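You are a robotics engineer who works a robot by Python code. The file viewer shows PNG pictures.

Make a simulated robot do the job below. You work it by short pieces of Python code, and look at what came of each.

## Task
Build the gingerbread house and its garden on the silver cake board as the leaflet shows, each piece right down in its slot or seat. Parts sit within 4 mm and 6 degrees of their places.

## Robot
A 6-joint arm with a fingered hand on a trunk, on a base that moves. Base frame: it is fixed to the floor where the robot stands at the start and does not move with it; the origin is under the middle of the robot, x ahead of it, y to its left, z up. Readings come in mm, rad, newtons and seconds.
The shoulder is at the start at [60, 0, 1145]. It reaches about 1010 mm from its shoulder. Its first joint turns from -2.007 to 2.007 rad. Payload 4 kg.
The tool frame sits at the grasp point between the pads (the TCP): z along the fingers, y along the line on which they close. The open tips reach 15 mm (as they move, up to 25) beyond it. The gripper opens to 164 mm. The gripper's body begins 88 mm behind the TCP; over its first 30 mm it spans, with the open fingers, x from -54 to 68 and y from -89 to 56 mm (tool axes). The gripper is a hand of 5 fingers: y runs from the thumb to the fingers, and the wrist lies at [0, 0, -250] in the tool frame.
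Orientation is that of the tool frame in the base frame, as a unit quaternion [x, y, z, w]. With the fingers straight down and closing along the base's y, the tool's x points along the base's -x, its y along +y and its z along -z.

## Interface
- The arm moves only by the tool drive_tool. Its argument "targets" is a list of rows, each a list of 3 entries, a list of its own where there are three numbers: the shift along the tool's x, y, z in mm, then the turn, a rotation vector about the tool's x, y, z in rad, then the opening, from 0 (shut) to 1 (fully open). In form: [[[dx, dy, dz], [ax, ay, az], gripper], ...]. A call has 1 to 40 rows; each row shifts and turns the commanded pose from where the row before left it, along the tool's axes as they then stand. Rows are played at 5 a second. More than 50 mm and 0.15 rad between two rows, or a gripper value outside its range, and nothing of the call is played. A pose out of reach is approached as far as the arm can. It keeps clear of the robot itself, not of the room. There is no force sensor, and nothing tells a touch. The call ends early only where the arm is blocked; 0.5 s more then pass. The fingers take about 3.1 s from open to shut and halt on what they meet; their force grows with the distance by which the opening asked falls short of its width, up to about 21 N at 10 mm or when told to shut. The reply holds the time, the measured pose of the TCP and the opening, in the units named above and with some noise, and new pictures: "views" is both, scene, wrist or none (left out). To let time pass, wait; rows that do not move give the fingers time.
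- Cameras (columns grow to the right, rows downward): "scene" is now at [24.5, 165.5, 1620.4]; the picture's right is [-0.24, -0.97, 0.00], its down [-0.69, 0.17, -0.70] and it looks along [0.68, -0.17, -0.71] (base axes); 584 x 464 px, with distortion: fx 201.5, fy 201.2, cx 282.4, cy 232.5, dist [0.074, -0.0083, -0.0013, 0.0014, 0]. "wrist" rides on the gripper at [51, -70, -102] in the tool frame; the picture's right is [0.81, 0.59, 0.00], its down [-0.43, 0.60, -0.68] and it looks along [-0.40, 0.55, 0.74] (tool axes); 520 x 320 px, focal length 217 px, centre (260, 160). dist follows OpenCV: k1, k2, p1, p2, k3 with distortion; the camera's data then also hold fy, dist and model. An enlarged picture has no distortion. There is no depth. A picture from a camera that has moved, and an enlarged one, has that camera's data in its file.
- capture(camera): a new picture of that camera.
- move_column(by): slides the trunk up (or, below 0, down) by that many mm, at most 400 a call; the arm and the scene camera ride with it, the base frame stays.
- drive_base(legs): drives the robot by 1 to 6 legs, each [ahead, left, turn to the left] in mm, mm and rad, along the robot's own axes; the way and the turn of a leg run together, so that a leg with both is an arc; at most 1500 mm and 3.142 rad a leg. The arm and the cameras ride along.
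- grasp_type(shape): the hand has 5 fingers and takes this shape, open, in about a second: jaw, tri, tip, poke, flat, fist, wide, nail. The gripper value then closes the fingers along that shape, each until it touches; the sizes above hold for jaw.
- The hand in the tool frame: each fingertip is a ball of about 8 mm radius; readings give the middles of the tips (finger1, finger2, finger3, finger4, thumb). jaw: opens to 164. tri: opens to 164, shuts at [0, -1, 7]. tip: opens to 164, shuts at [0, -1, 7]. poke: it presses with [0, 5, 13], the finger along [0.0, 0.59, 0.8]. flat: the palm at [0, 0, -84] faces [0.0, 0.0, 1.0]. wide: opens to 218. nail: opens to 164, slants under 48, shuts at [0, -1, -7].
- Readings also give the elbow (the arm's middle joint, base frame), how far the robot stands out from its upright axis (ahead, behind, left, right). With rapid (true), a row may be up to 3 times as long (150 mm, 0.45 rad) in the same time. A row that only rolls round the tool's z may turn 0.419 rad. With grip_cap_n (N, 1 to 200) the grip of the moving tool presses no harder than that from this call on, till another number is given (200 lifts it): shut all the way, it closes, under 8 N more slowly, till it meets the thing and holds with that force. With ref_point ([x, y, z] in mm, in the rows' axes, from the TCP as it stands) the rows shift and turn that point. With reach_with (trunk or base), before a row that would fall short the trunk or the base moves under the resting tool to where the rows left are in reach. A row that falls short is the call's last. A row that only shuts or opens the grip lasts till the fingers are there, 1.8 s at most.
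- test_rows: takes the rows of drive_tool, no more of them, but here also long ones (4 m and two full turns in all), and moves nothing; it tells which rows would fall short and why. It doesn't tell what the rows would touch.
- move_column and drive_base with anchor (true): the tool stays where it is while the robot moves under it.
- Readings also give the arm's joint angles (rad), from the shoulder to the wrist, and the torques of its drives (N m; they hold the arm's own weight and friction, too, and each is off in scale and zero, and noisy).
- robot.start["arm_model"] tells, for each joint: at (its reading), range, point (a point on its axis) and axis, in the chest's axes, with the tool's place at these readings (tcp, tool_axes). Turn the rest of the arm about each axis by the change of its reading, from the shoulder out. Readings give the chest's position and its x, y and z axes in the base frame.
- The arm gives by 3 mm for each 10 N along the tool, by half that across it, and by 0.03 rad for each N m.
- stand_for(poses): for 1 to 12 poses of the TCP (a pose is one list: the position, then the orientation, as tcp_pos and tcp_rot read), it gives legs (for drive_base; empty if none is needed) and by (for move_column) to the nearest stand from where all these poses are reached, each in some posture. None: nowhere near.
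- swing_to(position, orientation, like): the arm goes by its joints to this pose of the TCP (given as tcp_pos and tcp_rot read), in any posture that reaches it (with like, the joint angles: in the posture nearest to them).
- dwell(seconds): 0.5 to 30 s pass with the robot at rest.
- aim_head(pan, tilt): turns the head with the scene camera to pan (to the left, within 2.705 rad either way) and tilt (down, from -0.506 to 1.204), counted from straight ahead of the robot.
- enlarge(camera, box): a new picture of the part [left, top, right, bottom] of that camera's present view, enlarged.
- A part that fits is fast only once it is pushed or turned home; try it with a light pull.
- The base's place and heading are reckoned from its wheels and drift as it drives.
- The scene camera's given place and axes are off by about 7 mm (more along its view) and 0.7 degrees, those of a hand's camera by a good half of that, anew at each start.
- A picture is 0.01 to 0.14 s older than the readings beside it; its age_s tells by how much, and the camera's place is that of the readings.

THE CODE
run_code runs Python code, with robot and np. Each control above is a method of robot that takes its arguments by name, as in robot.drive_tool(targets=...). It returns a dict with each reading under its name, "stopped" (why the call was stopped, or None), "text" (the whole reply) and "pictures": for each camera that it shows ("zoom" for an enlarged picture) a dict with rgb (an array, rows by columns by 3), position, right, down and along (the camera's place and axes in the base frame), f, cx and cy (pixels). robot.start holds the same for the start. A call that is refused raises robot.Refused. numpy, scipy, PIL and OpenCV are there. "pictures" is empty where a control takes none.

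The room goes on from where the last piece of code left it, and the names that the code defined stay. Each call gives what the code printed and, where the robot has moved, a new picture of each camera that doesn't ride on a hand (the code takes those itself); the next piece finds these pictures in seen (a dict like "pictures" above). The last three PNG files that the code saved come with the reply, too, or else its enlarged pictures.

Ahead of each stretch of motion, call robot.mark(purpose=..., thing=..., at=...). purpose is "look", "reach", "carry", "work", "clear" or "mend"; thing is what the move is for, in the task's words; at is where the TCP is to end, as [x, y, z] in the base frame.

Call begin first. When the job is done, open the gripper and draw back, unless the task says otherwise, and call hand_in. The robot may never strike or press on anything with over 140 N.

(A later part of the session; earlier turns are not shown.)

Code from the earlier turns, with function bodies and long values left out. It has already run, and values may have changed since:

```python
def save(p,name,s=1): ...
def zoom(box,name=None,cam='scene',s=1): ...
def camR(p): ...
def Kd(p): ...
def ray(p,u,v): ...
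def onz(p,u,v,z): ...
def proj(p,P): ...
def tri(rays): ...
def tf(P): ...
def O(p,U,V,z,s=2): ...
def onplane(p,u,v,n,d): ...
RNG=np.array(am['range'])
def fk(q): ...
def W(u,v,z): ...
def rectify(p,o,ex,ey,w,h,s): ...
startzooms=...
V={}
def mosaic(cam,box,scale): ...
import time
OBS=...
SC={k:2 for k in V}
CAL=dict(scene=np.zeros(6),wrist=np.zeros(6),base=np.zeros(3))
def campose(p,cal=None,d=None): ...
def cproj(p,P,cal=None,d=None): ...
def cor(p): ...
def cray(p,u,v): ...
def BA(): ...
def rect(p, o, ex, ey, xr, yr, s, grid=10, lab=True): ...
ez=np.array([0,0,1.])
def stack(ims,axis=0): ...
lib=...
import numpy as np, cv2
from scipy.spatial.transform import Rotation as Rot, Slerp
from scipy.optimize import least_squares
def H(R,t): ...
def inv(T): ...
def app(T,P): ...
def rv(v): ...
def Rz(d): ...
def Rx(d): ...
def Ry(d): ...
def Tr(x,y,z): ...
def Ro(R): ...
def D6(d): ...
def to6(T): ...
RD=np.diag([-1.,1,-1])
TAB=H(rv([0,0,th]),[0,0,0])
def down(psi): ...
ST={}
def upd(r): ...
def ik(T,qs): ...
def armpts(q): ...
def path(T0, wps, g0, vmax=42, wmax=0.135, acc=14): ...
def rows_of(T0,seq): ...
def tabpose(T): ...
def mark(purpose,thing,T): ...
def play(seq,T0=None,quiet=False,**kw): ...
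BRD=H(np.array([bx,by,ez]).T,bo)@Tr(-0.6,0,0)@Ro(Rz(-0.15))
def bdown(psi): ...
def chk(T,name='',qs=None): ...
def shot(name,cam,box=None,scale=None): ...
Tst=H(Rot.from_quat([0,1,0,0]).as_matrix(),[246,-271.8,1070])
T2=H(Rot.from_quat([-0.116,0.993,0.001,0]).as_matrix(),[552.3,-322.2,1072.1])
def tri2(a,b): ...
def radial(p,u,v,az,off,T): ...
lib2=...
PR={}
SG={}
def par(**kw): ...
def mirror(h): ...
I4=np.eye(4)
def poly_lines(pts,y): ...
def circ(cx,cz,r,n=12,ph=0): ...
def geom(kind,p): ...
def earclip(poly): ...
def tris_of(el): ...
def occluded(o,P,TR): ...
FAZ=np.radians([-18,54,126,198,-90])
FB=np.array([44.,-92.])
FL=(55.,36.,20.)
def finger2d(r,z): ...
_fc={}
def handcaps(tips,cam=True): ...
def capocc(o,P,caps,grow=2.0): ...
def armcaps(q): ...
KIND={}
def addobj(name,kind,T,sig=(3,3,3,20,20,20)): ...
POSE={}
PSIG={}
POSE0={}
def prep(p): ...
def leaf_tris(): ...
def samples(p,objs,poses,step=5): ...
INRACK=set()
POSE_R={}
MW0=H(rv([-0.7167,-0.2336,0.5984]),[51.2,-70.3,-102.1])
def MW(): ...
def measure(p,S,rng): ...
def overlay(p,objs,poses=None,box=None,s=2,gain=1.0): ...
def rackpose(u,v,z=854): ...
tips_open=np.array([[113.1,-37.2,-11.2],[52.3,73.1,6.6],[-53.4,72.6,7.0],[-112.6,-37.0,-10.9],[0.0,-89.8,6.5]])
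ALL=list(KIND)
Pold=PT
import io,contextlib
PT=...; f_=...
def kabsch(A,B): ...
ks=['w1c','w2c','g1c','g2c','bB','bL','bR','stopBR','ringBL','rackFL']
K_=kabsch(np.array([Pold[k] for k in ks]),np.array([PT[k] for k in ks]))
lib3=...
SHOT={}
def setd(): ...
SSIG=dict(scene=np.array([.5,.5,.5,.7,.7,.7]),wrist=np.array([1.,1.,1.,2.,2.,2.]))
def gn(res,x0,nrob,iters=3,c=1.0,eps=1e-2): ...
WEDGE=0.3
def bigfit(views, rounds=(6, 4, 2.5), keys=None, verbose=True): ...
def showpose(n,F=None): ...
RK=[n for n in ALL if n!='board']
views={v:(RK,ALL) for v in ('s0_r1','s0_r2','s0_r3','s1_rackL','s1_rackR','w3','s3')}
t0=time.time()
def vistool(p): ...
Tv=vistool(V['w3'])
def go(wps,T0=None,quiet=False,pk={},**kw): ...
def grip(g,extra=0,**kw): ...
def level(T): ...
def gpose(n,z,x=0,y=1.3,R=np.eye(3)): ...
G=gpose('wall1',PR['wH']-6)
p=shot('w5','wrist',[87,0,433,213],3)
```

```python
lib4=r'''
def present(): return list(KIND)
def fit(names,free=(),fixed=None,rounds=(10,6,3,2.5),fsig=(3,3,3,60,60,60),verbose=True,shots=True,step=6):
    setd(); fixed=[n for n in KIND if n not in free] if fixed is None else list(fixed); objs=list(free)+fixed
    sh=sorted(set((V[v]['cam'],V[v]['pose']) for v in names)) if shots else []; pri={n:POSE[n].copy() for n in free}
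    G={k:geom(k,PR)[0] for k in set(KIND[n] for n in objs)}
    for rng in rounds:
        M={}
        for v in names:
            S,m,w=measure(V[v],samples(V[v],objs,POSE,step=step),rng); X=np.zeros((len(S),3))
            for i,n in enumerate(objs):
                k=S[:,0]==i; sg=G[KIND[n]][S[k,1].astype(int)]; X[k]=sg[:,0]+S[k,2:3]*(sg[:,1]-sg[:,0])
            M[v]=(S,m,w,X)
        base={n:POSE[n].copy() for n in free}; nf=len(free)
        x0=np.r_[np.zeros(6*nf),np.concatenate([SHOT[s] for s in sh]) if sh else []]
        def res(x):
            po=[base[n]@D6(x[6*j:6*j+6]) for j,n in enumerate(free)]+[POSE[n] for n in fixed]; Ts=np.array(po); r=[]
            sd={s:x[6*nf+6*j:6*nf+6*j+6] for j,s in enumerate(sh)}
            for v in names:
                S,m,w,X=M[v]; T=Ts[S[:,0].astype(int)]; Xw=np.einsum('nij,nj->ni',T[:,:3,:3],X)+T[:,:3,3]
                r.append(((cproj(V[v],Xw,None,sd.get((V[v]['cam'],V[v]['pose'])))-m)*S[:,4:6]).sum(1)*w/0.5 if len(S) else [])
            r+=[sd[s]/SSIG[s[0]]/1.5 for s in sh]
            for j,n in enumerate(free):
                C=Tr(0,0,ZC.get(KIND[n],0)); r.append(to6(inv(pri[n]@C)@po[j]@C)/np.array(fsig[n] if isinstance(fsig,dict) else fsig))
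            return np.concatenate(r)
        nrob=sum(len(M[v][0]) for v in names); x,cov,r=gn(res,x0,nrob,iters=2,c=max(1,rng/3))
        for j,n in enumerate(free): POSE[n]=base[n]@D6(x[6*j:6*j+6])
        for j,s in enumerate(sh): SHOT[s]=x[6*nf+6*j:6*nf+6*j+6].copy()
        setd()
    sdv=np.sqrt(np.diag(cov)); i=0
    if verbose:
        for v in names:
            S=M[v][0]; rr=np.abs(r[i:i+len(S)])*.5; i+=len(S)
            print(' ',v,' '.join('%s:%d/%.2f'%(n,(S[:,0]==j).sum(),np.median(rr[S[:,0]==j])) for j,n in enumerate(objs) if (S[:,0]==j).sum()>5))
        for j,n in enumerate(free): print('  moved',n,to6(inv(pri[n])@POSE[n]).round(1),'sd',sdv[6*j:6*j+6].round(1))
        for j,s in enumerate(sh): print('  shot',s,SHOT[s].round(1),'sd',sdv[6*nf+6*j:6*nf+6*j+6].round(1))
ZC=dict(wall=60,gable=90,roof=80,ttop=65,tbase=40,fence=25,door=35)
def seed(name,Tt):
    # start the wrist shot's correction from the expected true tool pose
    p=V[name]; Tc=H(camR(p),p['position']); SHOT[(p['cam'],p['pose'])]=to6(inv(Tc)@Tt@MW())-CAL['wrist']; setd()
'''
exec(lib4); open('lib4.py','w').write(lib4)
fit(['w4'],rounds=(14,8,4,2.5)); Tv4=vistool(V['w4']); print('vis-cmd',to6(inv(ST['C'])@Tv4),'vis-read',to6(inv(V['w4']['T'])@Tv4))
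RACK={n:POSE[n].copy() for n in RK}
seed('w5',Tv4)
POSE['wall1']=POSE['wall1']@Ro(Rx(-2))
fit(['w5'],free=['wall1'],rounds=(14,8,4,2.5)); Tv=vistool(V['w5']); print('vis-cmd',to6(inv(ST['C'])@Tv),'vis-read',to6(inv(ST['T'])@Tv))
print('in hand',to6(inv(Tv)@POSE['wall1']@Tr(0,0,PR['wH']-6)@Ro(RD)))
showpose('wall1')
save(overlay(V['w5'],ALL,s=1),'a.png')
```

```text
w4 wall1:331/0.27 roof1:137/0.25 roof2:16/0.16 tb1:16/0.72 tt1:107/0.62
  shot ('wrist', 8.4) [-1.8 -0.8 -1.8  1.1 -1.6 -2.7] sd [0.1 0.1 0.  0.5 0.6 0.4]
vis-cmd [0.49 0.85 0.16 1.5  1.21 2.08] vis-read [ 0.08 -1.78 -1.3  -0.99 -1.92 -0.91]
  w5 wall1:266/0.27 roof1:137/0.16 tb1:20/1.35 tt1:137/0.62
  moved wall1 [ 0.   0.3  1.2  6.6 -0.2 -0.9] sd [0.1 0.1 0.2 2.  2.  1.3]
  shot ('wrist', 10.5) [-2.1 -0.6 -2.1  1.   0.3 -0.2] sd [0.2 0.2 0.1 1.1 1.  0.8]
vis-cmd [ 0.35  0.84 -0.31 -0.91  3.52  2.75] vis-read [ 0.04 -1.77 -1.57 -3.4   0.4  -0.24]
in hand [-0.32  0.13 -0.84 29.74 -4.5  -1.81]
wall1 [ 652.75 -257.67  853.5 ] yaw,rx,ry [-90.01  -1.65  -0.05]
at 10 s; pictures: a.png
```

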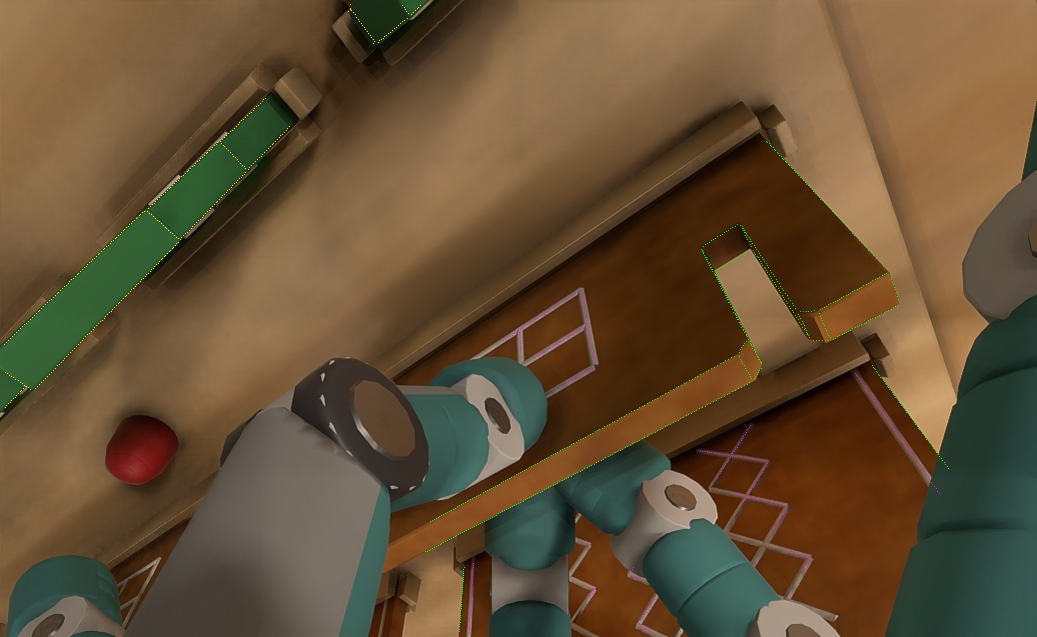

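```python
lib5=r'''
def sd_prism(P,poly,hl):
    Q=P[:,[0,2]]; a=poly; b=np.roll(poly,-1,0); e=b-a; w=Q[:,None]-a[None]; t=np.clip((w*e).sum(2)/np.maximum((e*e).sum(1),1e-9),0,1)
    d=np.sqrt((((w-t[...,None]*e))**2).sum(2).min(1))
    c=((a[:,1]>Q[:,1:2])!=(b[:,1]>Q[:,1:2]))&(Q[:,0:1]<e[:,0]*(Q[:,1:2]-a[:,1])/np.where(np.abs(e[:,1])<1e-12,1e-12,e[:,1])+a[:,0])
    d=np.where(c.sum(1)%2==1,-d,d); dy=np.abs(P[:,1])-hl
    return np.minimum(np.maximum(d,dy),0)+np.hypot(np.maximum(d,0),np.maximum(dy,0))
def boxel(M,x0,x1,y0,y1,z0,z1): return (M@Tr(0,(y0+y1)/2,0),np.array([(x0,z0),(x1,z0),(x1,z1),(x0,z1)],float),(y1-y0)/2)
FIX={'table':boxel(TAB,425,1080,-875,675,800,848),'rack':boxel(TAB,468,842,-652,-167,840,852.4),'shelf':boxel(TAB,805,1130,-950,1200,1380,1410),'backwall':boxel(TAB,1085,1200,-950,1200,0,2000),'rightwall':boxel(TAB,0,1200,-1000,-885,0,2000),
 'leaflet':(TAB@Tr(0,197,0),np.array([(443,848),(640,848),(640,852),(456,854),(604,1106),(596,1110)],float),208)}
CAPS={}
def spheres(caps):
    C=[];R=[];L=[]
    for k,(a,b,r) in enumerate(caps):
        n=max(2,int(np.linalg.norm(b-a)/(r*0.6))+1); C.append(a+(b-a)*np.linspace(0,1,n)[:,None]); R.append(np.full(n,r)); L.append(np.full(n,k))
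    return np.concatenate(C),np.concatenate(R),np.concatenate(L)
def envlist(skip=()):
    E=[(n,)+e for n,e in FIX.items() if n not in skip]; G={}
    for n in KIND:
        if n in skip: continue
        if KIND[n] not in G: G[KIND[n]]=geom(KIND[n],PR)[2]
        E+=[(n,POSE[n]@M,poly,hl) for M,poly,hl in G[KIND[n]]]
    out=[]
    for n,M,poly,hl in E:
        c=np.array([(poly[:,0].max()+poly[:,0].min())/2,0,(poly[:,1].max()+poly[:,1].min())/2]); rad=np.linalg.norm([np.ptp(poly[:,0])/2,hl,np.ptp(poly[:,1])/2])
        out.append((n,inv(M),poly,hl,app(M,c),rad))
    return out
def dist_env(C,R,E,skip=(),far=60):
    best=np.full(len(C),float(far)); who=np.array(['-']*len(C),object)
    for n,Mi,poly,hl,c,rad in E:
        m=np.where(np.linalg.norm(C-c,axis=1)-rad-R<best)[0]
        if len(m)==0: continue
        d=sd_prism(app(Mi,C[m]),poly,hl)-R[m]; k=d<best[m]; best[m[k]]=d[k]; who[m[k]]=n
    for n,cl in CAPS.items():
        if n in skip: continue
        for a,b,r in cl:
            e=b-a; t=np.clip((C-a)@e/max(e@e,1e-9),0,1); d=np.linalg.norm(C-a-t[:,None]*e,axis=1)-r-R; k=d<best; best[k]=d[k]; who[k]=n
    return best,who
def tipsat(g,shape='tri'):
    r=max(7.5+g*82,9.5); T=np.c_[r*np.cos(FAZ),r*np.sin(FAZ),np.full(5,6.)]
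    if shape!='jaw': T[0]=[112.7,-36.5,-10]; T[3]=[-112.7,-36.5,-10]
    return T
PN=[f+s for f in('f1','f2','f3','f4','th') for s in('prox','mid','tip','base')]+['palm','neck','wrist','cam','camarm']
def partpts(n):
    if n in LOCAL: return spheres(LOCAL[n])[:2]
    sg,ne,_=geom(KIND[n],PR); sg=sg[:ne]; P=np.concatenate([a+(b-a)*np.linspace(0,1,max(2,int(np.linalg.norm(b-a)/5)+1))[:,None] for a,b in sg]); return P,np.zeros(len(P))
LOCAL={}
def check(seq,held=None,inh=None,shape='tri',skip=(),gmin=0.0,show=True,arm=True):
    skip=tuple(skip)+((held,) if held else ()); E=envlist(skip); q=ST['q']; out=[]; hp=partpts(held) if held else None
    for T,g in seq:
        C,R,L=spheres(handcaps(tipsat(max(g,gmin),shape))); d,w=dist_env(app(T,C),R,E,skip); i=d.argmin(); s='%s/%s %.0f'%(PN[L[i]],w[i],d[i]); row=[d[i]]
        if arm:
            q,e=ik(T,q); C,R,L=spheres(armcaps(q)); d,w=dist_env(C,R,E,skip,far=99); i=d.argmin(); mg=np.minimum(q-RNG[:,0],RNG[:,1]-q); mg[2]=9
            s+='; arm/%s %.0f; j%d %.2f%s'%(w[i],d[i],mg.argmin()+1,mg.min(),' UNREACHED' if e>1 else '')
        if held:
            d,w=dist_env(app(T@inh,hp[0]),hp[1],E,skip); i=d.argmin(); s+='; part/%s %.0f'%(w[i],d[i])
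        out.append(s)
    if show:
        for i,s in enumerate(out): print(i,np.round(app(inv(TAB),seq[i][0][:3,3])).astype(int),s)
def bpose(x,y,ang,z=0): return level(POSE['board'])@Tr(x,y,z)@Ro(Rz(ang))
def rel(A,B): return to6(inv(A)@B)
'''
exec(lib5); open('lib5.py','w').write(lib5)
# small round things, rough places
for n,obs in dict(red=[('s1_rackL',829,686),('s0_r1',852,670),('w2',302,520)],orange=[('w3',437,577),('s1_rackL',703,337)]).items():
    X,e=tri([cray(V[k],u/SC.get(k,1),v/SC.get(k,1)) for k,u,v in obs]); print(n,tf(X),e)
print('purple',tf(onz(cor(V['w2']),173,719,861)),'yellow',tf(onz(cor(V['w3']),633,280,861)))
for n,obs in dict(c1top=[('s1_rackR',547,188),('s0_r2',370,185)],c1end=[('s1_rackR',567,233),('s0_r2',391,224)],c2top=[('s1_rackR',660,166),('s0_r2',470,152)],c2sock=[('s1_rackR',608,243),('s0_r2',430,248)]).items():
    X,e=tri([cray(V[k],u/2,v/2) for k,u,v in obs]); print(n,tf(X),e)
X,e=tri([cray(V['s0_r2'],612/2,823/2),cray(V['w2'],372,230)]); print('rod L end',tf(X),e,tf(onz(cor(V['s0_r2']),918/2,692/2,X[2])))
INH=inv(Tv)@POSE['wall1']; ST['C']=Tv.copy()
tgt=bpose(-PR['Xwall'],0,90)@inv(INH)
up=lambda T,h:Tr(0,0,h)@T
wps=[dict(T=up(Tv,40),r=20,v=25),dict(T=H(down(35),W(680,-120,1010)),r=90),dict(T=up(tgt,70),r=45),dict(T=up(tgt,22),v=20)]
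seq=path(Tv,wps,0); check(seq,'wall1',INH)
```

```text
red [ 622.22 -387.74  858.49] [0.42861709037214574, 0.21524340645302478, 0.22270720775356745]
orange [ 773.32 -409.92  862.62] [1.4346843337839696, 1.4346843337841448]
purple [ 767.26 -337.78  861.  ] yellow [ 686.17 -242.19  861.  ]
c1top [ 796.98 -561.96  921.8 ] [0.4887633743406026, 0.4887633743407175]
c1end [ 781.28 -563.62  912.19] [0.3635449931148952, 0.36354499311496086]
c2top [ 797.81 -612.63  920.9 ] [0.8381441594711847, 0.8381441594710833]
c2sock [ 806.91 -614.18  865.86] [0.14696514158448779, 0.14696514158455823]
rod L end [ 514.3  -460.69  869.69] [0.1409497990109152, 0.1409497990108195] [ 514.25 -599.67  869.69]
0 [ 655 -257  934] f4tip/wall2 28; arm/- 99; j4 0.28; part/rack 15
1 [ 655 -254  956] f3mid/roof1 40; arm/- 99; j4 0.29; part/rack 36
2 [ 659 -236  968] f3mid/roof1 42; arm/- 99; j4 0.30; part/rack 49
3 [ 664 -206  979] f3mid/roof1 44; arm/- 99; j4 0.31; part/roof1 41
4 [ 670 -176  990] f3mid/roof1 49; arm/- 99; j4 0.33; part/roof1 27
5 [ 678 -146  998] f1tip/leaflet 58; arm/- 99; j4 0.36; part/roof1 11
6 [ 690 -118 1004] f1tip/leaflet 45; arm/- 99; j4 0.41; part/roof1 13
7 [ 705  -91 1007] f1tip/leaflet 40; arm/- 99; j4 0.47; part/roof1 49
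8 [ 723  -65 1007] f1tip/leaflet 45; arm/- 99; j6 0.52; part/- 60
9 [ 743  -40 1006] f1tip/leaflet 57; arm/shelf 94; j6 0.50; part/- 60
10 [ 763  -14 1004] f1prox/- 60; arm/shelf 83; j6 0.48; part/- 60
11 [ 783   11 1003] f1prox/- 60; arm/shelf 73; j6 0.45; part/- 60
12 [ 803   37 1002] f1prox/- 60; arm/shelf 64; j6 0.42; part/- 60
13 [ 823   62 1000] f1prox/- 60; arm/shelf 58; j6 0.38; part/- 60
14 [843  88 999] f1prox/- 60; arm/shelf 52; j6 0.33; part/- 60
15 [862 112 997] f1prox/- 60; arm/shelf 44; j6 0.28; part/- 60
16 [871 124 987] f1prox/- 60; arm/shelf 46; j6 0.26; part/board 52
17 [875 129 976] f1prox/- 60; arm/shelf 52; j6 0.27; part/board 40
18 [877 132 960] f1prox/- 60; arm/shelf 62; j6 0.29; part/board 24
19 [877 132 949] f1prox/- 60; arm/shelf 69; j6 0.31; part/board 13
at 10 s; pictures: none, as the robot has not moved
```

```python
CAPS.update({n:[(W(u,v,860.5),W(u,v,862),9.)] for n,(u,v) in dict(red=(622,-387.7),orange=(773,-410),purple=(767,-338),yellow=(686,-242)).items()})
for n,v in (('cane1',-563),('cane2',-613.5)): CAPS[n]=[(W(807,v,855),W(807,v,915),4.),(W(807,v,915),W(796,v,922),4.),(W(796,v,922),W(783,v,912),4.)]
CAPS['rod']=[(W(514.3,-457,870),W(514.3,-603,870),4.7)]
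wps=[dict(T=up(Tv,55),r=25,v=25),dict(T=H(down(28),W(680,-105,1015)),r=80),dict(T=up(tgt,60),r=45),dict(T=up(tgt,20),v=20)]
mark('carry','side wall',tgt)
go(wps,Tv)
def sbox(P,w=97,h=77):
    p=dict(seen_scene(),cam='scene'); uv=cproj(p,P)[0]; return [uv[0]-w/2,uv[1]-h/2,uv[0]+w/2,uv[1]+h/2]
def seen_scene(): return robot.capture(camera='scene')['pictures']['scene']
POSE['wall1']=ST['C']@INH; INRACK.discard('wall1')
p=shot('w6','wrist',[87,0,433,213],3); save(p,'a.png')
p=shot('s6','scene',sbox(app(POSE['board'],[0,-40,20])),6); save(p,'b.png',2)
```

```text
t 15.2 21 rows; uvz [878.5 135.1 942. ] psi 111.48 z-axis [-0.02  0.02 -1.  ] err [-2.1  2.2  4.8  4.7  8.6  1.3] open 6.8 chest z 1143.3
at 15 s; pictures: scene, a.png, b.png
```

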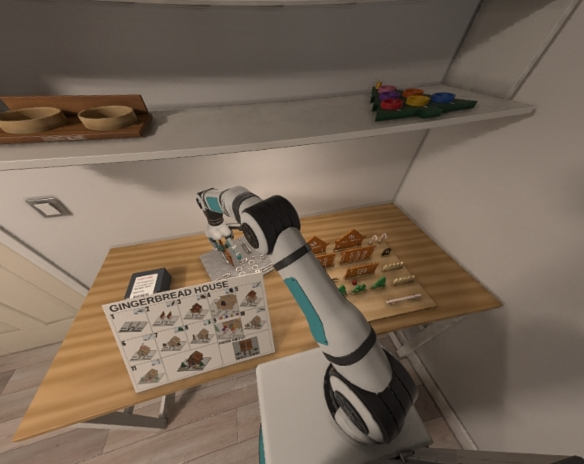

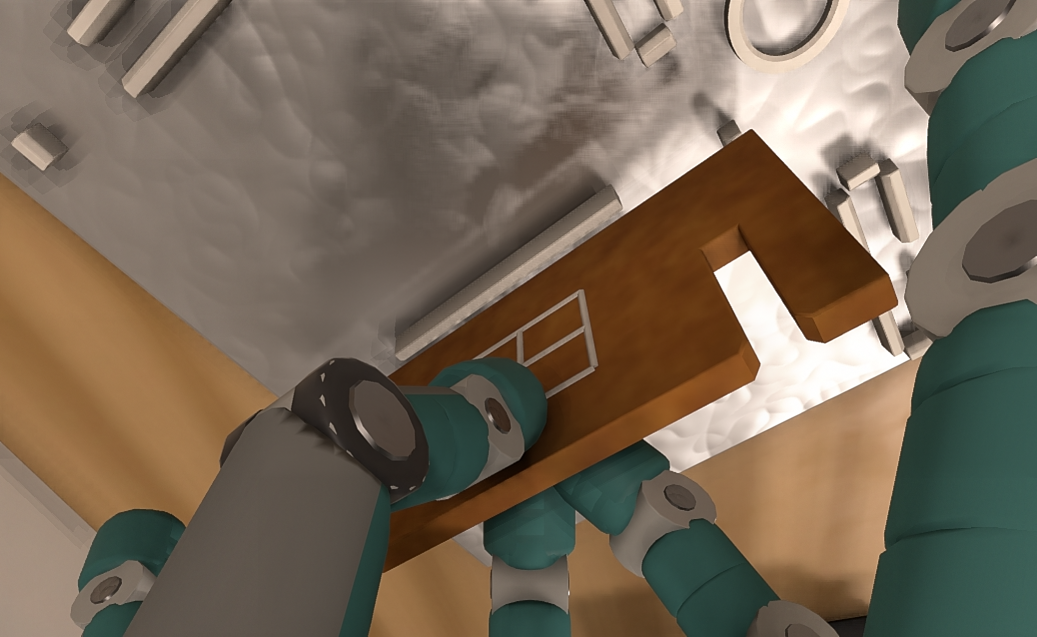

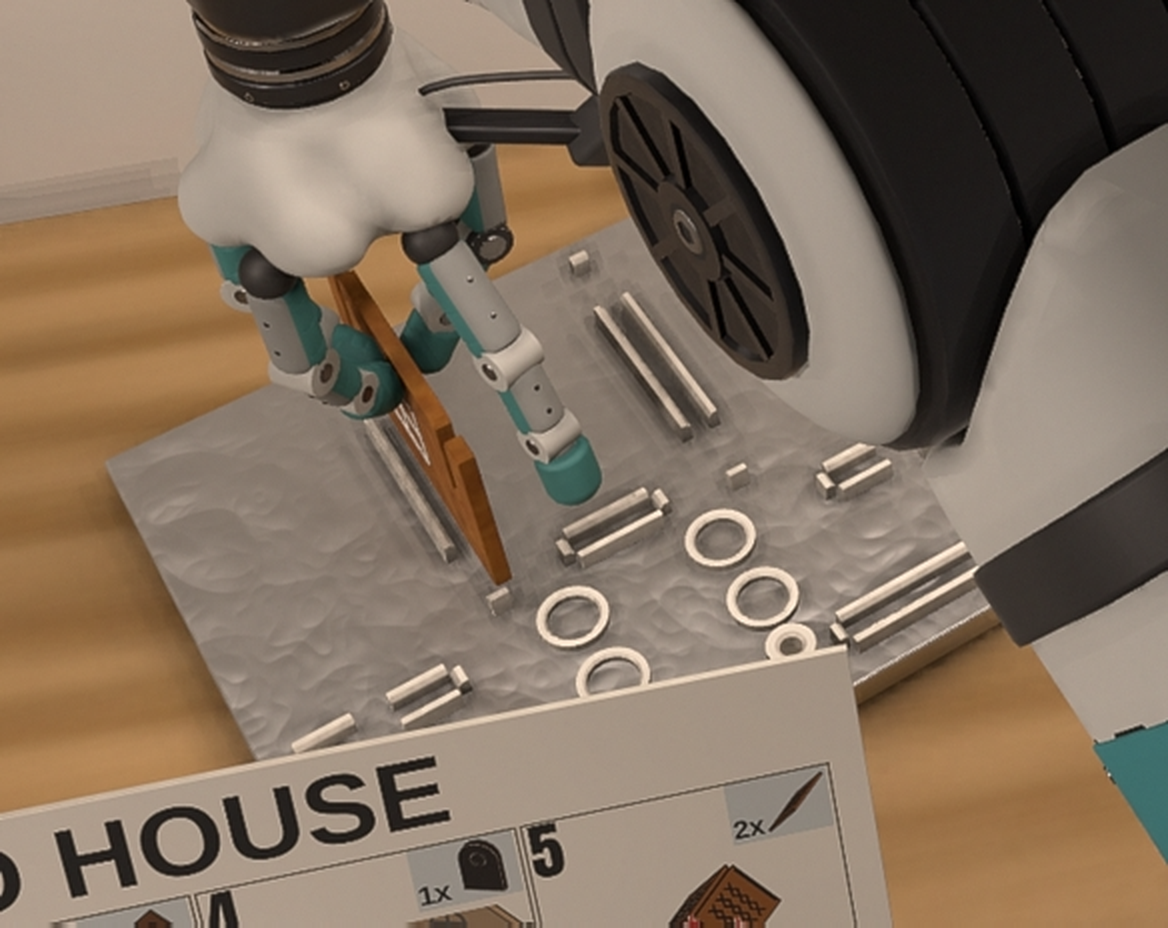

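```python
def locate(ws,ss,held=None,inh=None,rounds=(16,10,5,3),verbose=True,fsig=(2,2,2,40,40,40)):
    names=ws+ss
    if held: POSE[held]=vistool(V[ws[0]])@inh
    fx=[n for n in KIND if n!=held]
    for rng in rounds:
        fit(ws,fixed=fx,rounds=(rng,),verbose=False)
        if held: POSE[held]=vistool(V[ws[0]])@inh
    if ss: fit(ss,fixed=fx,rounds=(4,2.5),verbose=False)
    fit(names,free=[held] if held else [],rounds=(8,5,3,2.5) if held else (2.5,),verbose=verbose,fsig=fsig)
    Tv=vistool(V[ws[0]]); print('vis-cmd',rel(ST['C'],Tv).round(1),'vis-read',rel(ST['T'],Tv).round(1))
    return Tv
SHOT[('wrist',V['w6']['pose'])]=np.array([-2,-0.7,-2,0,0,0.]); setd()
Tv=locate(['w6'],['s6'],'wall1',INH)
goal=bpose(-PR['Xwall'],0,90); print('part in goal frame',rel(goal,POSE['wall1']))
save(overlay(V['w6'],ALL,s=1),'a.png'); save(overlay(V['s6'],ALL,box=[130,110,400,350],s=4),'b.png')
```

```text
w6 wall1:328/0.20 board:234/0.34
  s6 wall1:36/1.26 board:258/0.19
  moved wall1 [ 0.3  0.7  0.  10.2 -0.1 -2.2] sd [0.1 0.1 0.1 1.3 2.2 1.2]
  shot ('scene', 15.2) [-0.1 -0.1  0.2 -0.   0.4  0.4] sd [0.5 0.6 0.6 0.6 0.6 0.7]
  shot ('wrist', 15.2) [-1.3 -0.4 -1.1  3.8  1.9 -8. ] sd [0.3 0.3 0.1 1.8 1.3 0.8]
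vis-cmd [-2.   0.5  4.8  7.9  6.1 -4.8] vis-read [ 0.1 -1.7  0.   3.2 -2.5 -6. ]
part in goal frame [ 1.86  0.77 15.24  2.86  5.11  2.92]
at 15 s; pictures: a.png, b.png
```

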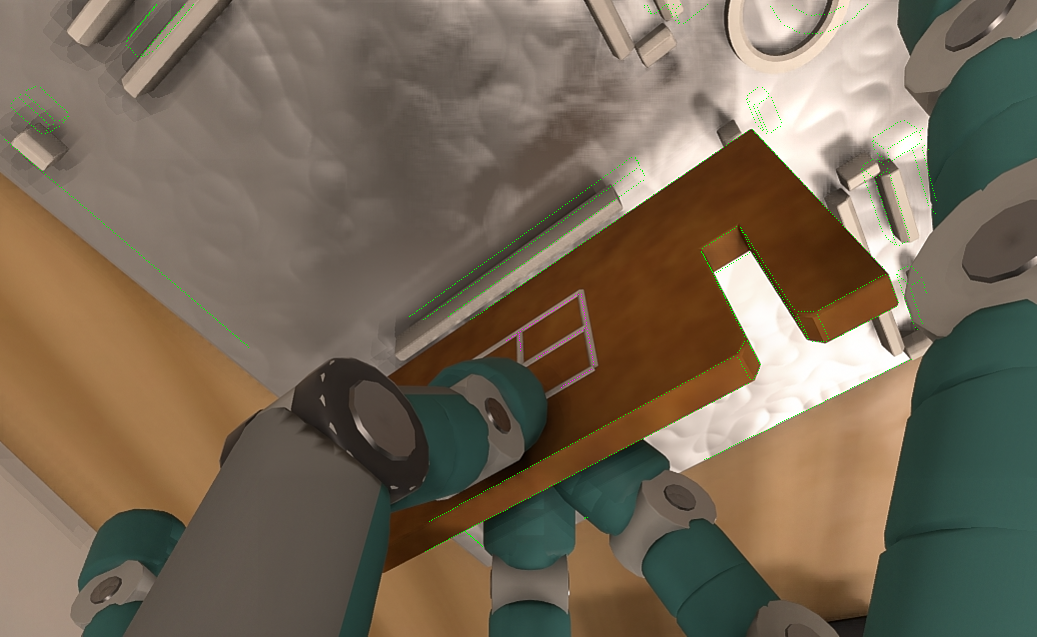

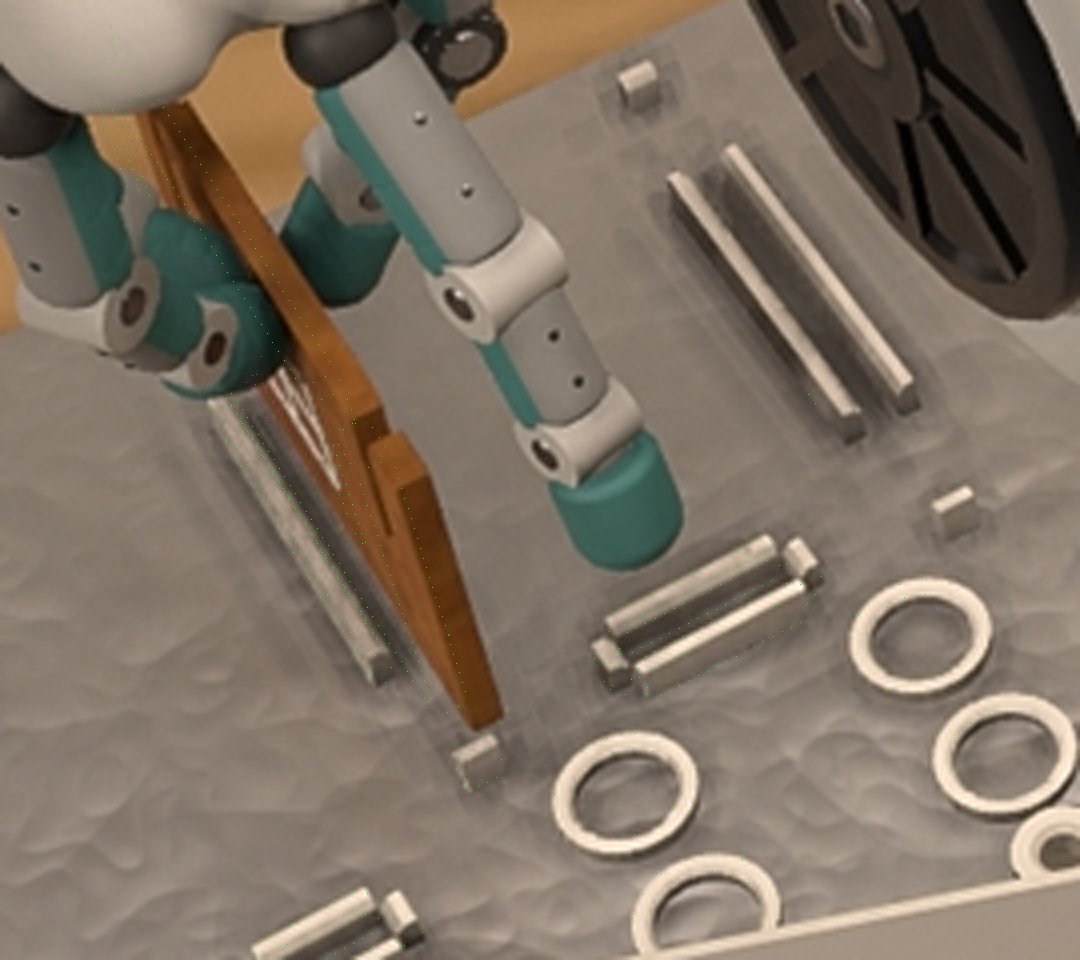

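```python
lib6=r'''
def coarse(v,objs,span=12,step=1.0,move=None,verbose=True):
    # shift the camera (move=None) or the object 'move' in world axes to the best edge score
    p=V[v]; g=cv2.GaussianBlur(prep(p),(0,0),1.2); gx=cv2.Sobel(g,cv2.CV_32F,1,0)/8; gy=cv2.Sobel(g,cv2.CV_32F,0,1)/8
    A=(gx*gx).sum(2);B=(gx*gy).sum(2);C=(gy*gy).sum(2); h,w=A.shape
    S=samples(p,objs,POSE,step=6); S=S[S[:,3]==0]
    if len(S)>700: S=S[np.random.RandomState(0).choice(len(S),700,replace=False)]
    R,o=campose(p); N=S[:,4:6]
    def score(D):
        out=[]
        for i in range(0,len(D),500):
            X=(S[None,:,6:9]+D[i:i+500,None]-o)@R; u=np.clip(X[...,0]/X[...,2]*p['f']+p['cx'],0,w-1).astype(int); vv=np.clip(X[...,1]/X[...,2]*p['f']+p['cy'],0,h-1).astype(int)
            a,b,c=A[vv,u],B[vv,u],C[vv,u]; e=a*N[:,0]**2+2*b*N[:,0]*N[:,1]+c*N[:,1]**2; e=np.sqrt(np.maximum(e,0))-np.sqrt(np.maximum(a+c-e,0))
            out.append(np.clip(e,-0.01,0.03).mean(1))
        return np.concatenate(out)
    k=np.arange(-span,span+.01,step); D=np.array(np.meshgrid(k,k,k)).reshape(3,-1).T; s=score(D); d=D[s.argmax()]
    far=np.linalg.norm(D-d,axis=1)>5
    if verbose: print('  coarse',v,d,'score %.4f, at zero %.4f, next %.4f'%(s.max(),score(np.zeros((1,3)))[0],s[far].max() if far.any() else 0))
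    if move: POSE[move]=Tr(*d)@POSE[move]
    else: SHOT[(p['cam'],p['pose'])][:3]-=p['_R'].T@d; setd()
    return d
'''
exec(lib6); open('lib6.py','w').write(lib6)
SHOT[('wrist',V['w6']['pose'])]=np.zeros(6); setd()
POSE['wall1']=vistool(V['w6'])@INH
coarse('w6',['board'],span=14)
SSIG['wrist']=np.array([4,4,4,4,4,4.])
Tv=locate(['w6'],['s6'],'wall1',INH,rounds=(8,5,3))
goal=bpose(-PR['Xwall'],0,90); print('part in goal frame',rel(goal,POSE['wall1']))
save(overlay(V['w6'],ALL,s=1),'a.png'); save(overlay(V['s6'],ALL,box=[130,110,400,350],s=4),'b.png')
```

```text
coarse w6 [ 4. 10. -2.] score 0.0179, at zero 0.0065, next 0.0165
  w6 wall1:327/0.23 board:465/0.42
  s6 wall1:96/0.45 board:281/0.22
  moved wall1 [ 0.3  0.7 -0.   9.  -0.8 -2.6] sd [0.1 0.1 0.1 1.  1.5 1. ]
  shot ('scene', 15.2) [ 0.  -0.2  0.4 -0.1  0.2  0.5] sd [0.5 0.6 0.6 0.6 0.6 0.7]
  shot ('wrist', 15.2) [ 3.2 -5.4 -8.8  1.5  5.4  0.2] sd [0.2 0.2 0.1 1.2 0.8 0.4]
vis-cmd [ 7.1 -3.6  2.2  1.3 11.2 -1.1] vis-read [ 9.2 -5.8 -2.4 -3.4  2.6 -2.4]
part in goal frame [-7.57 -2.9  17.68  8.85 10.07 -0.94]
at 15 s; pictures: a.png, b.png
```

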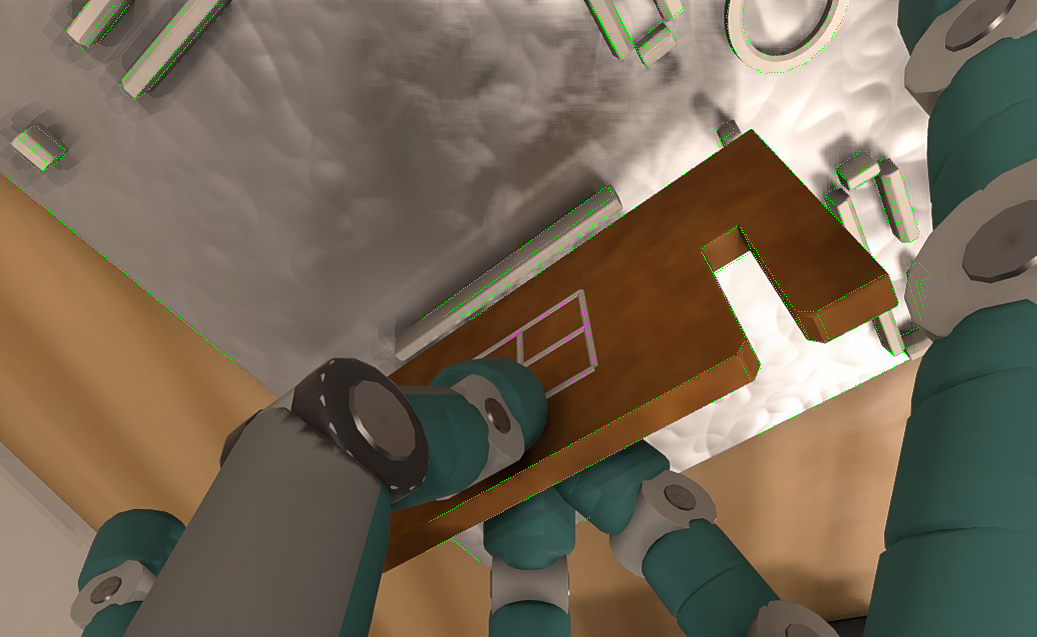

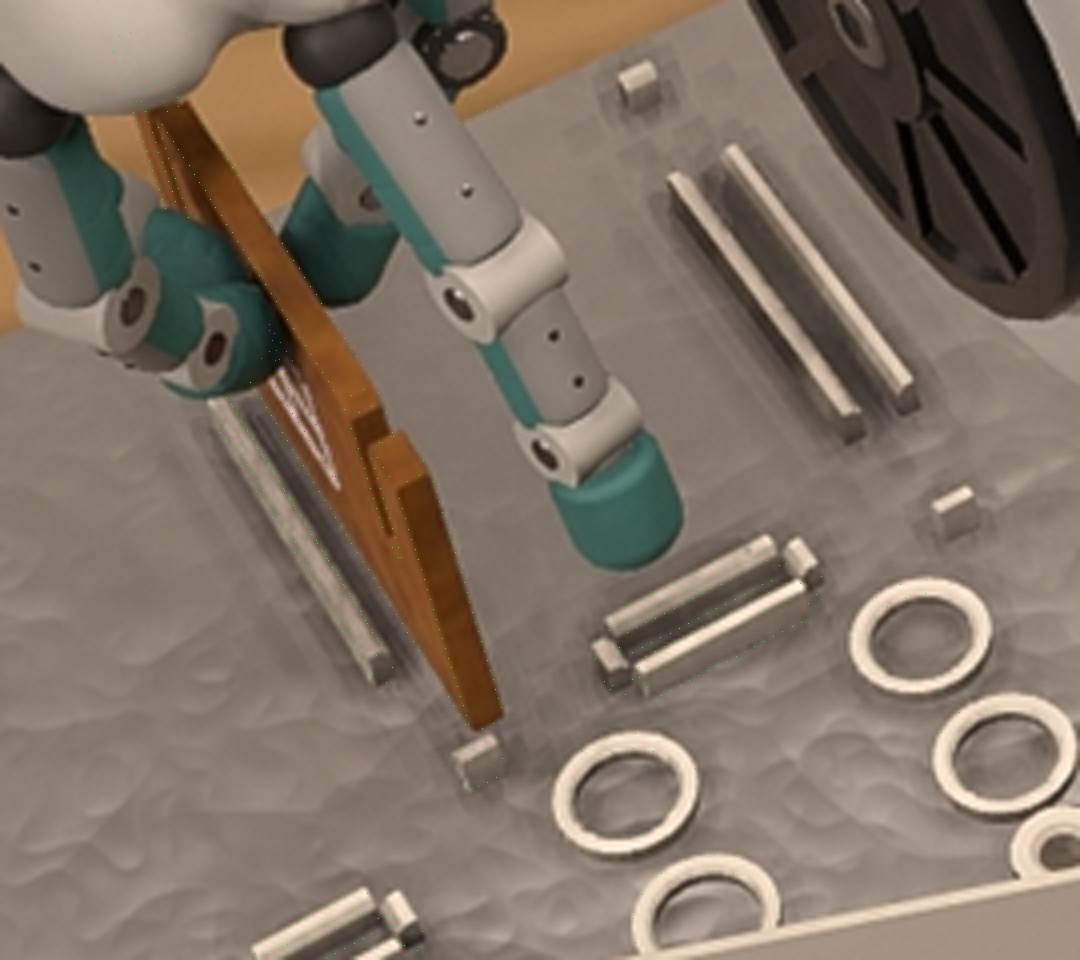

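```python
lib3=lib3.replace("d=to6(inv(POSE0[n])@po[n]); r.append(d/[8,8,8,50,50,30]); r.append(po[n][:2,2]/(0.001 if n=='board' else 0.002))",
 "d=to6(inv(POSE0[n])@po[n]); r.append(d/[30,30,30,90,90,90])\n                if '@' not in n: r.append(po[n][:2,2]/(0.001 if n=='board' else 0.002))")
keepS=dict(SHOT); exec(lib3); SHOT.update(keepS); open('lib3.py','w').write(lib3)
GHOST={}; VIEWS={}
def regview(v,fitobjs=None,loose=()):
    # remember a picture with the state of the room, for later calibration
    pres=[]
    for n in KIND:
        if n in loose: g=n+'@%s'%V[v]['pose']; GHOST[g]=(KIND[n],POSE[n].copy())
        elif n in INRACK: g=n+'_r'
        else: g=n if n=='board' else n+'_b'
        if g not in GHOST and n!='board': GHOST[g]=(KIND[n],POSE[n].copy())
        pres.append((n,g))
    VIEWS[v]=([g for n,g in pres if fitobjs is None or n in fitobjs],[g for n,g in pres])
for n in RK: GHOST[n+'_r']=(KIND[n],RACK[n].copy())
RKr=[n+'_r' for n in RK]; ALLr=RKr+['board']
for v in ('s0_r1','s0_r2','s0_r3','s1_rackL','s1_rackR','w3','s3','w4'): VIEWS[v]=(RKr,ALLr)
VIEWS['w2']=(ALLr,ALLr)
for v in ('s1_board','s0_b','w0_b'): VIEWS[v]=(['board'],ALLr)
regview('w6',['wall1','board'],loose=['wall1']); regview('s6',['wall1','board'],loose=['wall1'])
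def calib(rounds=(4,3,2.5),keys=None,vs=None):
    global POSE_R,INRACK
    b0=POSE['board'].copy(); sav=(dict(POSE_R),set(INRACK)); POSE_R={}; INRACK=set()
    for g,(k,T) in GHOST.items():
        KIND[g]=k; POSE[g]=T.copy(); POSE0[g]=T.copy()
        if g.endswith('_r'): POSE_R[g]=T.copy(); INRACK.add(g)
    POSE0['board']=b0.copy()
    try: sd=bigfit({v:VIEWS[v] for v in (vs or VIEWS)},rounds=rounds,keys=keys)
    finally:
        old=dict(GHOST)
        for g in GHOST: GHOST[g]=(KIND.pop(g),POSE.pop(g))
        POSE_R,INRACK=sav
    for n in KIND:
        if n in INRACK: POSE[n]=GHOST[n+'_r'][1].copy(); POSE_R[n]=POSE[n].copy()
        elif n!='board': POSE[n]=POSE['board']@inv(b0)@POSE[n]
    K=GHOST['roof1_r'][1]@inv(old['roof1_r'][1])
    for n in CAPS:
        KK=POSE['board']@inv(b0) if n in ONB else K
        CAPS[n]=[(app(KK,a),app(KK,b),r) for a,b,r in CAPS[n]]
    return sd
ONB=set()
SSIG['wrist']=np.array([1.,1.,1.,2.,2.,2.])
par(rc=(2,.5),rcv=(2,.5),rb=(8.4,.5))
t0=time.time(); sdp=calib(rounds=(4,3,2.5,2.5)); print(time.time()-t0)
print({k:round(float(PR[k]),2) for k in 't rt wL wH ws sw wc ra rb rh rc rcv rsw Xwall Iwall Rwall Ydoor gs'.split()})
for n in ('wall2','gable1','board'): showpose(n)
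POSE['wall1']=GHOST['wall1@15.2'][1].copy()
save(overlay(V['w6'],ALL,box=[560,0,940,260],s=3),'a.png')
```

```text
4  s0_r1:981/0.14 s0_r2:628/0.16 s0_r3:652/0.13 s1_rackL:891/0.13 s1_rackR:594/0.15 w3:726/0.18 s3:380/0.16 w4:540/0.19 w2:1190/0.18 s1_board:532/0.24 s0_b:286/0.33 w0_b:323/0.18 w6:793/0.20 s6:309/0.27
3  s0_r1:981/0.13 s0_r2:614/0.16 s0_r3:642/0.13 s1_rackL:883/0.13 s1_rackR:583/0.14 w3:725/0.18 s3:381/0.15 w4:555/0.20 w2:1179/0.18 s1_board:694/0.22 s0_b:307/0.38 w0_b:351/0.23 w6:733/0.17 s6:414/0.26
2.5  s0_r1:979/0.13 s0_r2:612/0.16 s0_r3:634/0.13 s1_rackL:888/0.13 s1_rackR:590/0.15 w3:731/0.17 s3:380/0.14 w4:548/0.19 w2:1183/0.18 s1_board:671/0.22 s0_b:348/0.41 w0_b:336/0.23 w6:712/0.17 s6:403/0.25
2.5  s0_r1:979/0.13 s0_r2:612/0.16 s0_r3:634/0.13 s1_rackL:887/0.13 s1_rackR:591/0.15 w3:732/0.18 s3:381/0.14 w4:550/0.19 w2:1183/0.18 s1_board:665/0.21 s0_b:348/0.40 w0_b:336/0.23 w6:709/0.17 s6:403/0.25
CAL {'scene': array([ -5.24,  -4.44,  -5.02,  -1.23, -10.97,   8.01]), 'wrist': array([-2.  , -0.74,  1.13, -1.05,  0.29, -0.1 ]), 'base': array([2.89, 0.43, 1.28])} sd [1.12 1.98 2.11 0.86 1.41 1.36 0.64 1.8  1.92 1.03 1.48 1.56 0.76 0.87 0.82]
('scene', 0) [ 0.04 -0.24 -0.49 -0.38  0.06 -0.29]
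('scene', 3.2) [-0.05  0.32  0.1   0.25 -0.12  0.07]
('scene', 7.1) [-0.   -0.09  0.21  0.07 -0.19  0.01]
('scene', 15.2) [-0.04 -0.03  0.15  0.05  0.19  0.25]
('wrist', 0) [-0.58  0.52  0.08  0.5  -2.87  1.11]
('wrist', 3.2) [ 0.18  1.13  1.89 -0.36  0.41  1.41]
('wrist', 7.1) [ 0.56 -0.08  0.85 -1.15  1.34 -0.39]
('wrist', 8.4) [-1.15 -1.14 -0.19  1.1  -1.   -1.45]
('wrist', 15.2) [ 0.78 -0.51 -2.51 -0.26  2.17 -0.69]
33.26042366027832
{'t': 6.73, 'rt': 6.84, 'wL': 67.31, 'wH': 73.59, 'ws': 49.65, 'sw': 4.1, 'wc': 2.19, 'ra': 4.02, 'rb': 8.21, 'rh': 9.0, 'rc': 1.41, 'rcv': 2.06, 'rsw': 3.9, 'Xwall': 51.79, 'Iwall': 68.64, 'Rwall': 39.62, 'Ydoor': -64.91, 'gs': 51.83}
wall2 [ 653.19 -424.52  852.1 ] yaw,rx,ry [-89.98  -0.    -0.03]
gable1 [ 807.81 -260.44  852.07] yaw,rx,ry [-89.92   0.05   0.  ]
board [899.56  90.13 858.87] yaw,rx,ry [-68.36   0.09   0.08]
at 15 s; pictures: a.png
```

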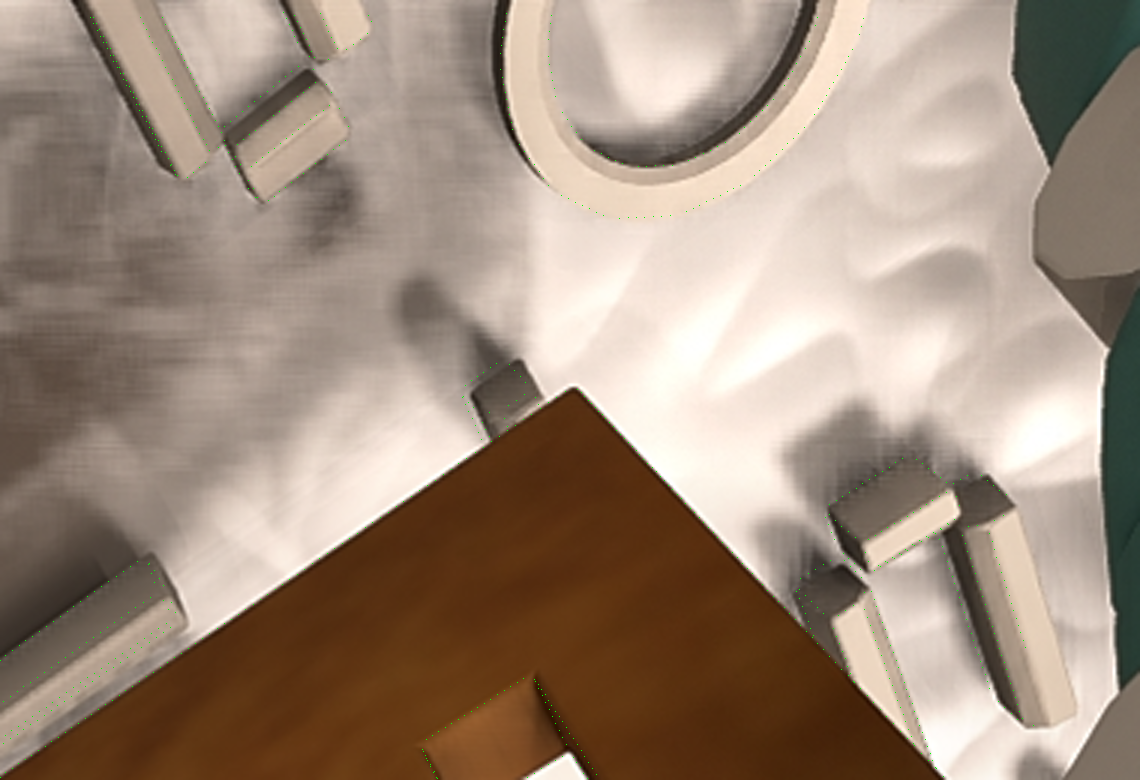

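```python
SSIG['wrist']=np.array([2.,2.,2.,3.,3.,3.])
fit(['w6','s6'],free=['wall1'],rounds=(3,2.5),fsig=(2,2,2,40,40,40))
Tv=vistool(V['w6']); INH=inv(Tv)@POSE['wall1']
goal=bpose(-PR['Xwall'],0,90); print('part in goal frame',rel(goal,POSE['wall1']),'inh',to6(INH@Tr(0,0,PR['wH']-6)@Ro(RD)))
tgt=goal@inv(INH)
mark('carry','side wall',tgt)
go([dict(T=up(tgt,12),v=10)],Tv)
def look(tag,held,inh,wbox=[87,0,433,213],center=None,expect=None,co=None,wscale=3,scene=True):
    w='w%s'%tag; s='s%s'%tag
    shot(w,'wrist',wbox,wscale)
    if scene: shot(s,'scene',sbox(app(ST['C'],[0,0,35]) if center is None else center),6)
    if co:
        SHOT[('wrist',V[w]['pose'])]=np.zeros(6); setd()
        if held: POSE[held]=vistool(V[w])@inh
        coarse(w,co,span=7)
    else: seed(w,ST['C'])
    return locate([w],[s] if scene else [],held,inh,rounds=(8,5,3))
Tv=look(7,'wall1',INH); print('part in goal frame',rel(goal,POSE['wall1']))
save(overlay(V['w7'],ALL,s=1),'a.png')
```

```text
w6 wall1:344/0.13 board:484/0.19
  s6 wall1:87/0.29 board:344/0.23
  moved wall1 [-0.  -0.   0.   0.3 -0.3  0. ] sd [0.1 0.1 0.1 0.9 1.3 0.9]
  shot ('scene', 15.2) [-0.1 -0.   0.2  0.   0.3  0.4] sd [0.5 0.6 0.5 0.6 0.6 0.6]
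  shot ('wrist', 15.2) [ 0.8 -0.6 -2.5 -0.7  2.1 -0.7] sd [0.1 0.2 0.1 0.9 0.6 0.4]
part in goal frame [-7.2  -3.26 18.74  4.41  5.44 -2.43] inh [ 1.66 -0.29 -1.91 23.96 -6.7   0.73]
t 16.0 2 rows; uvz [881.9 140.6 936.4] psi 112.07 z-axis [-0.01  0.01 -1.  ] err [-0.6  1.3  0.2  4.6  2.  -6.8] open 6.8 chest z 1143.3
  w7 wall1:346/0.16 board:445/0.19
  s7 wall1:88/0.31 board:298/0.22
  moved wall1 [ 0.1  0.1  0.1  4.9 -3.4  7.2] sd [0.1 0.1 0.1 0.9 1.3 0.9]
  shot ('scene', 16.0) [-0.1 -0.1  0.2  0.1  0.2  0.3] sd [0.5 0.6 0.6 0.6 0.6 0.6]
  shot ('wrist', 16.0) [ 0.3 -2.5 -3.1 -0.7  1.7  0.5] sd [0.2 0.2 0.1 0.9 0.7 0.4]
vis-cmd [ 1.4 -0.9  0.2  0.6 -0.8 -6.2] vis-read [ 2.  -2.2  0.  -4.  -2.8  0.6]
part in goal frame [-1.17 -0.77 11.87  4.46 -4.11 13.42]
at 16 s; pictures: scene, a.png
```

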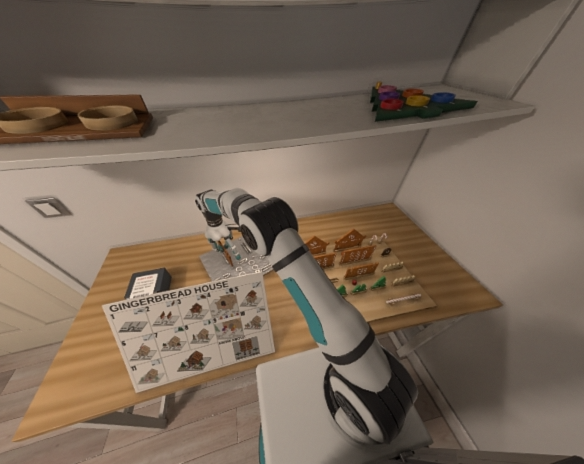

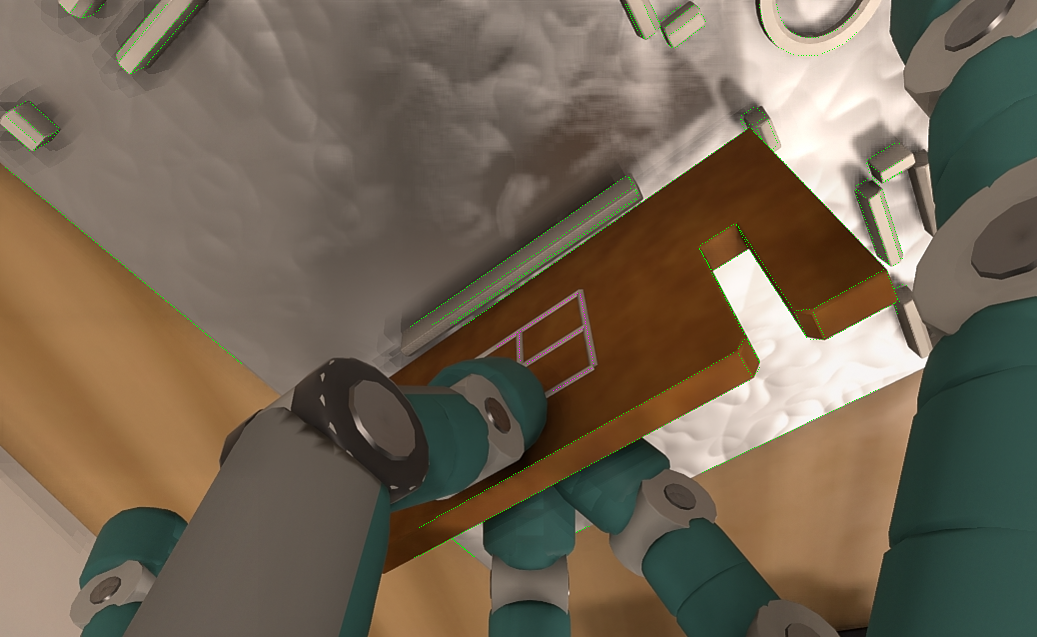

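```python
INH=inv(Tv)@POSE['wall1']; tgt=goal@inv(INH)
mark('carry','side wall',tgt)
go([dict(T=up(tgt,10.5),v=3,r=1),dict(T=up(tgt,-0.3),v=4)],Tv)
Tv=look(8,'wall1',INH); print('part in goal frame',rel(goal,POSE['wall1']))
save(overlay(V['w8'],ALL,s=1),'a.png')
```

```text
t 17.2 5 rows; uvz [882.3 141.9 928.4] psi 111.23 z-axis [-0.02  0.02 -1.  ] err [-1.3  2.3 -4.2 -2.9  0.2  0.4] open 7.3 chest z 1144.4
  w8 wall1:317/0.22 board:254/0.44
  s8 wall1:59/0.34 board:281/0.21
  moved wall1 [  3.7  -0.6   0.8 -12.9 -58.9  10.1] sd [0.1 0.1 0.1 1.6 2.2 1. ]
  shot ('scene', 17.2) [ 0.  -0.1  0.1  0.   0.1  0.3] sd [0.5 0.6 0.6 0.6 0.6 0.7]
  shot ('wrist', 17.2) [ -1.8  -7.1   0.8 -10.7  -8.   -9. ] sd [0.4 0.3 0.1 1.5 1.6 1.1]
vis-cmd [ -0.7  -0.3   0.4  -3.7 -15.9  -1.1] vis-read [  0.7  -2.6   4.6  -0.8 -16.1  -1.5]
part in goal frame [  4.36  -0.76   0.48  -8.82 -81.6   13.72]
at 17 s; pictures: scene, a.png
```

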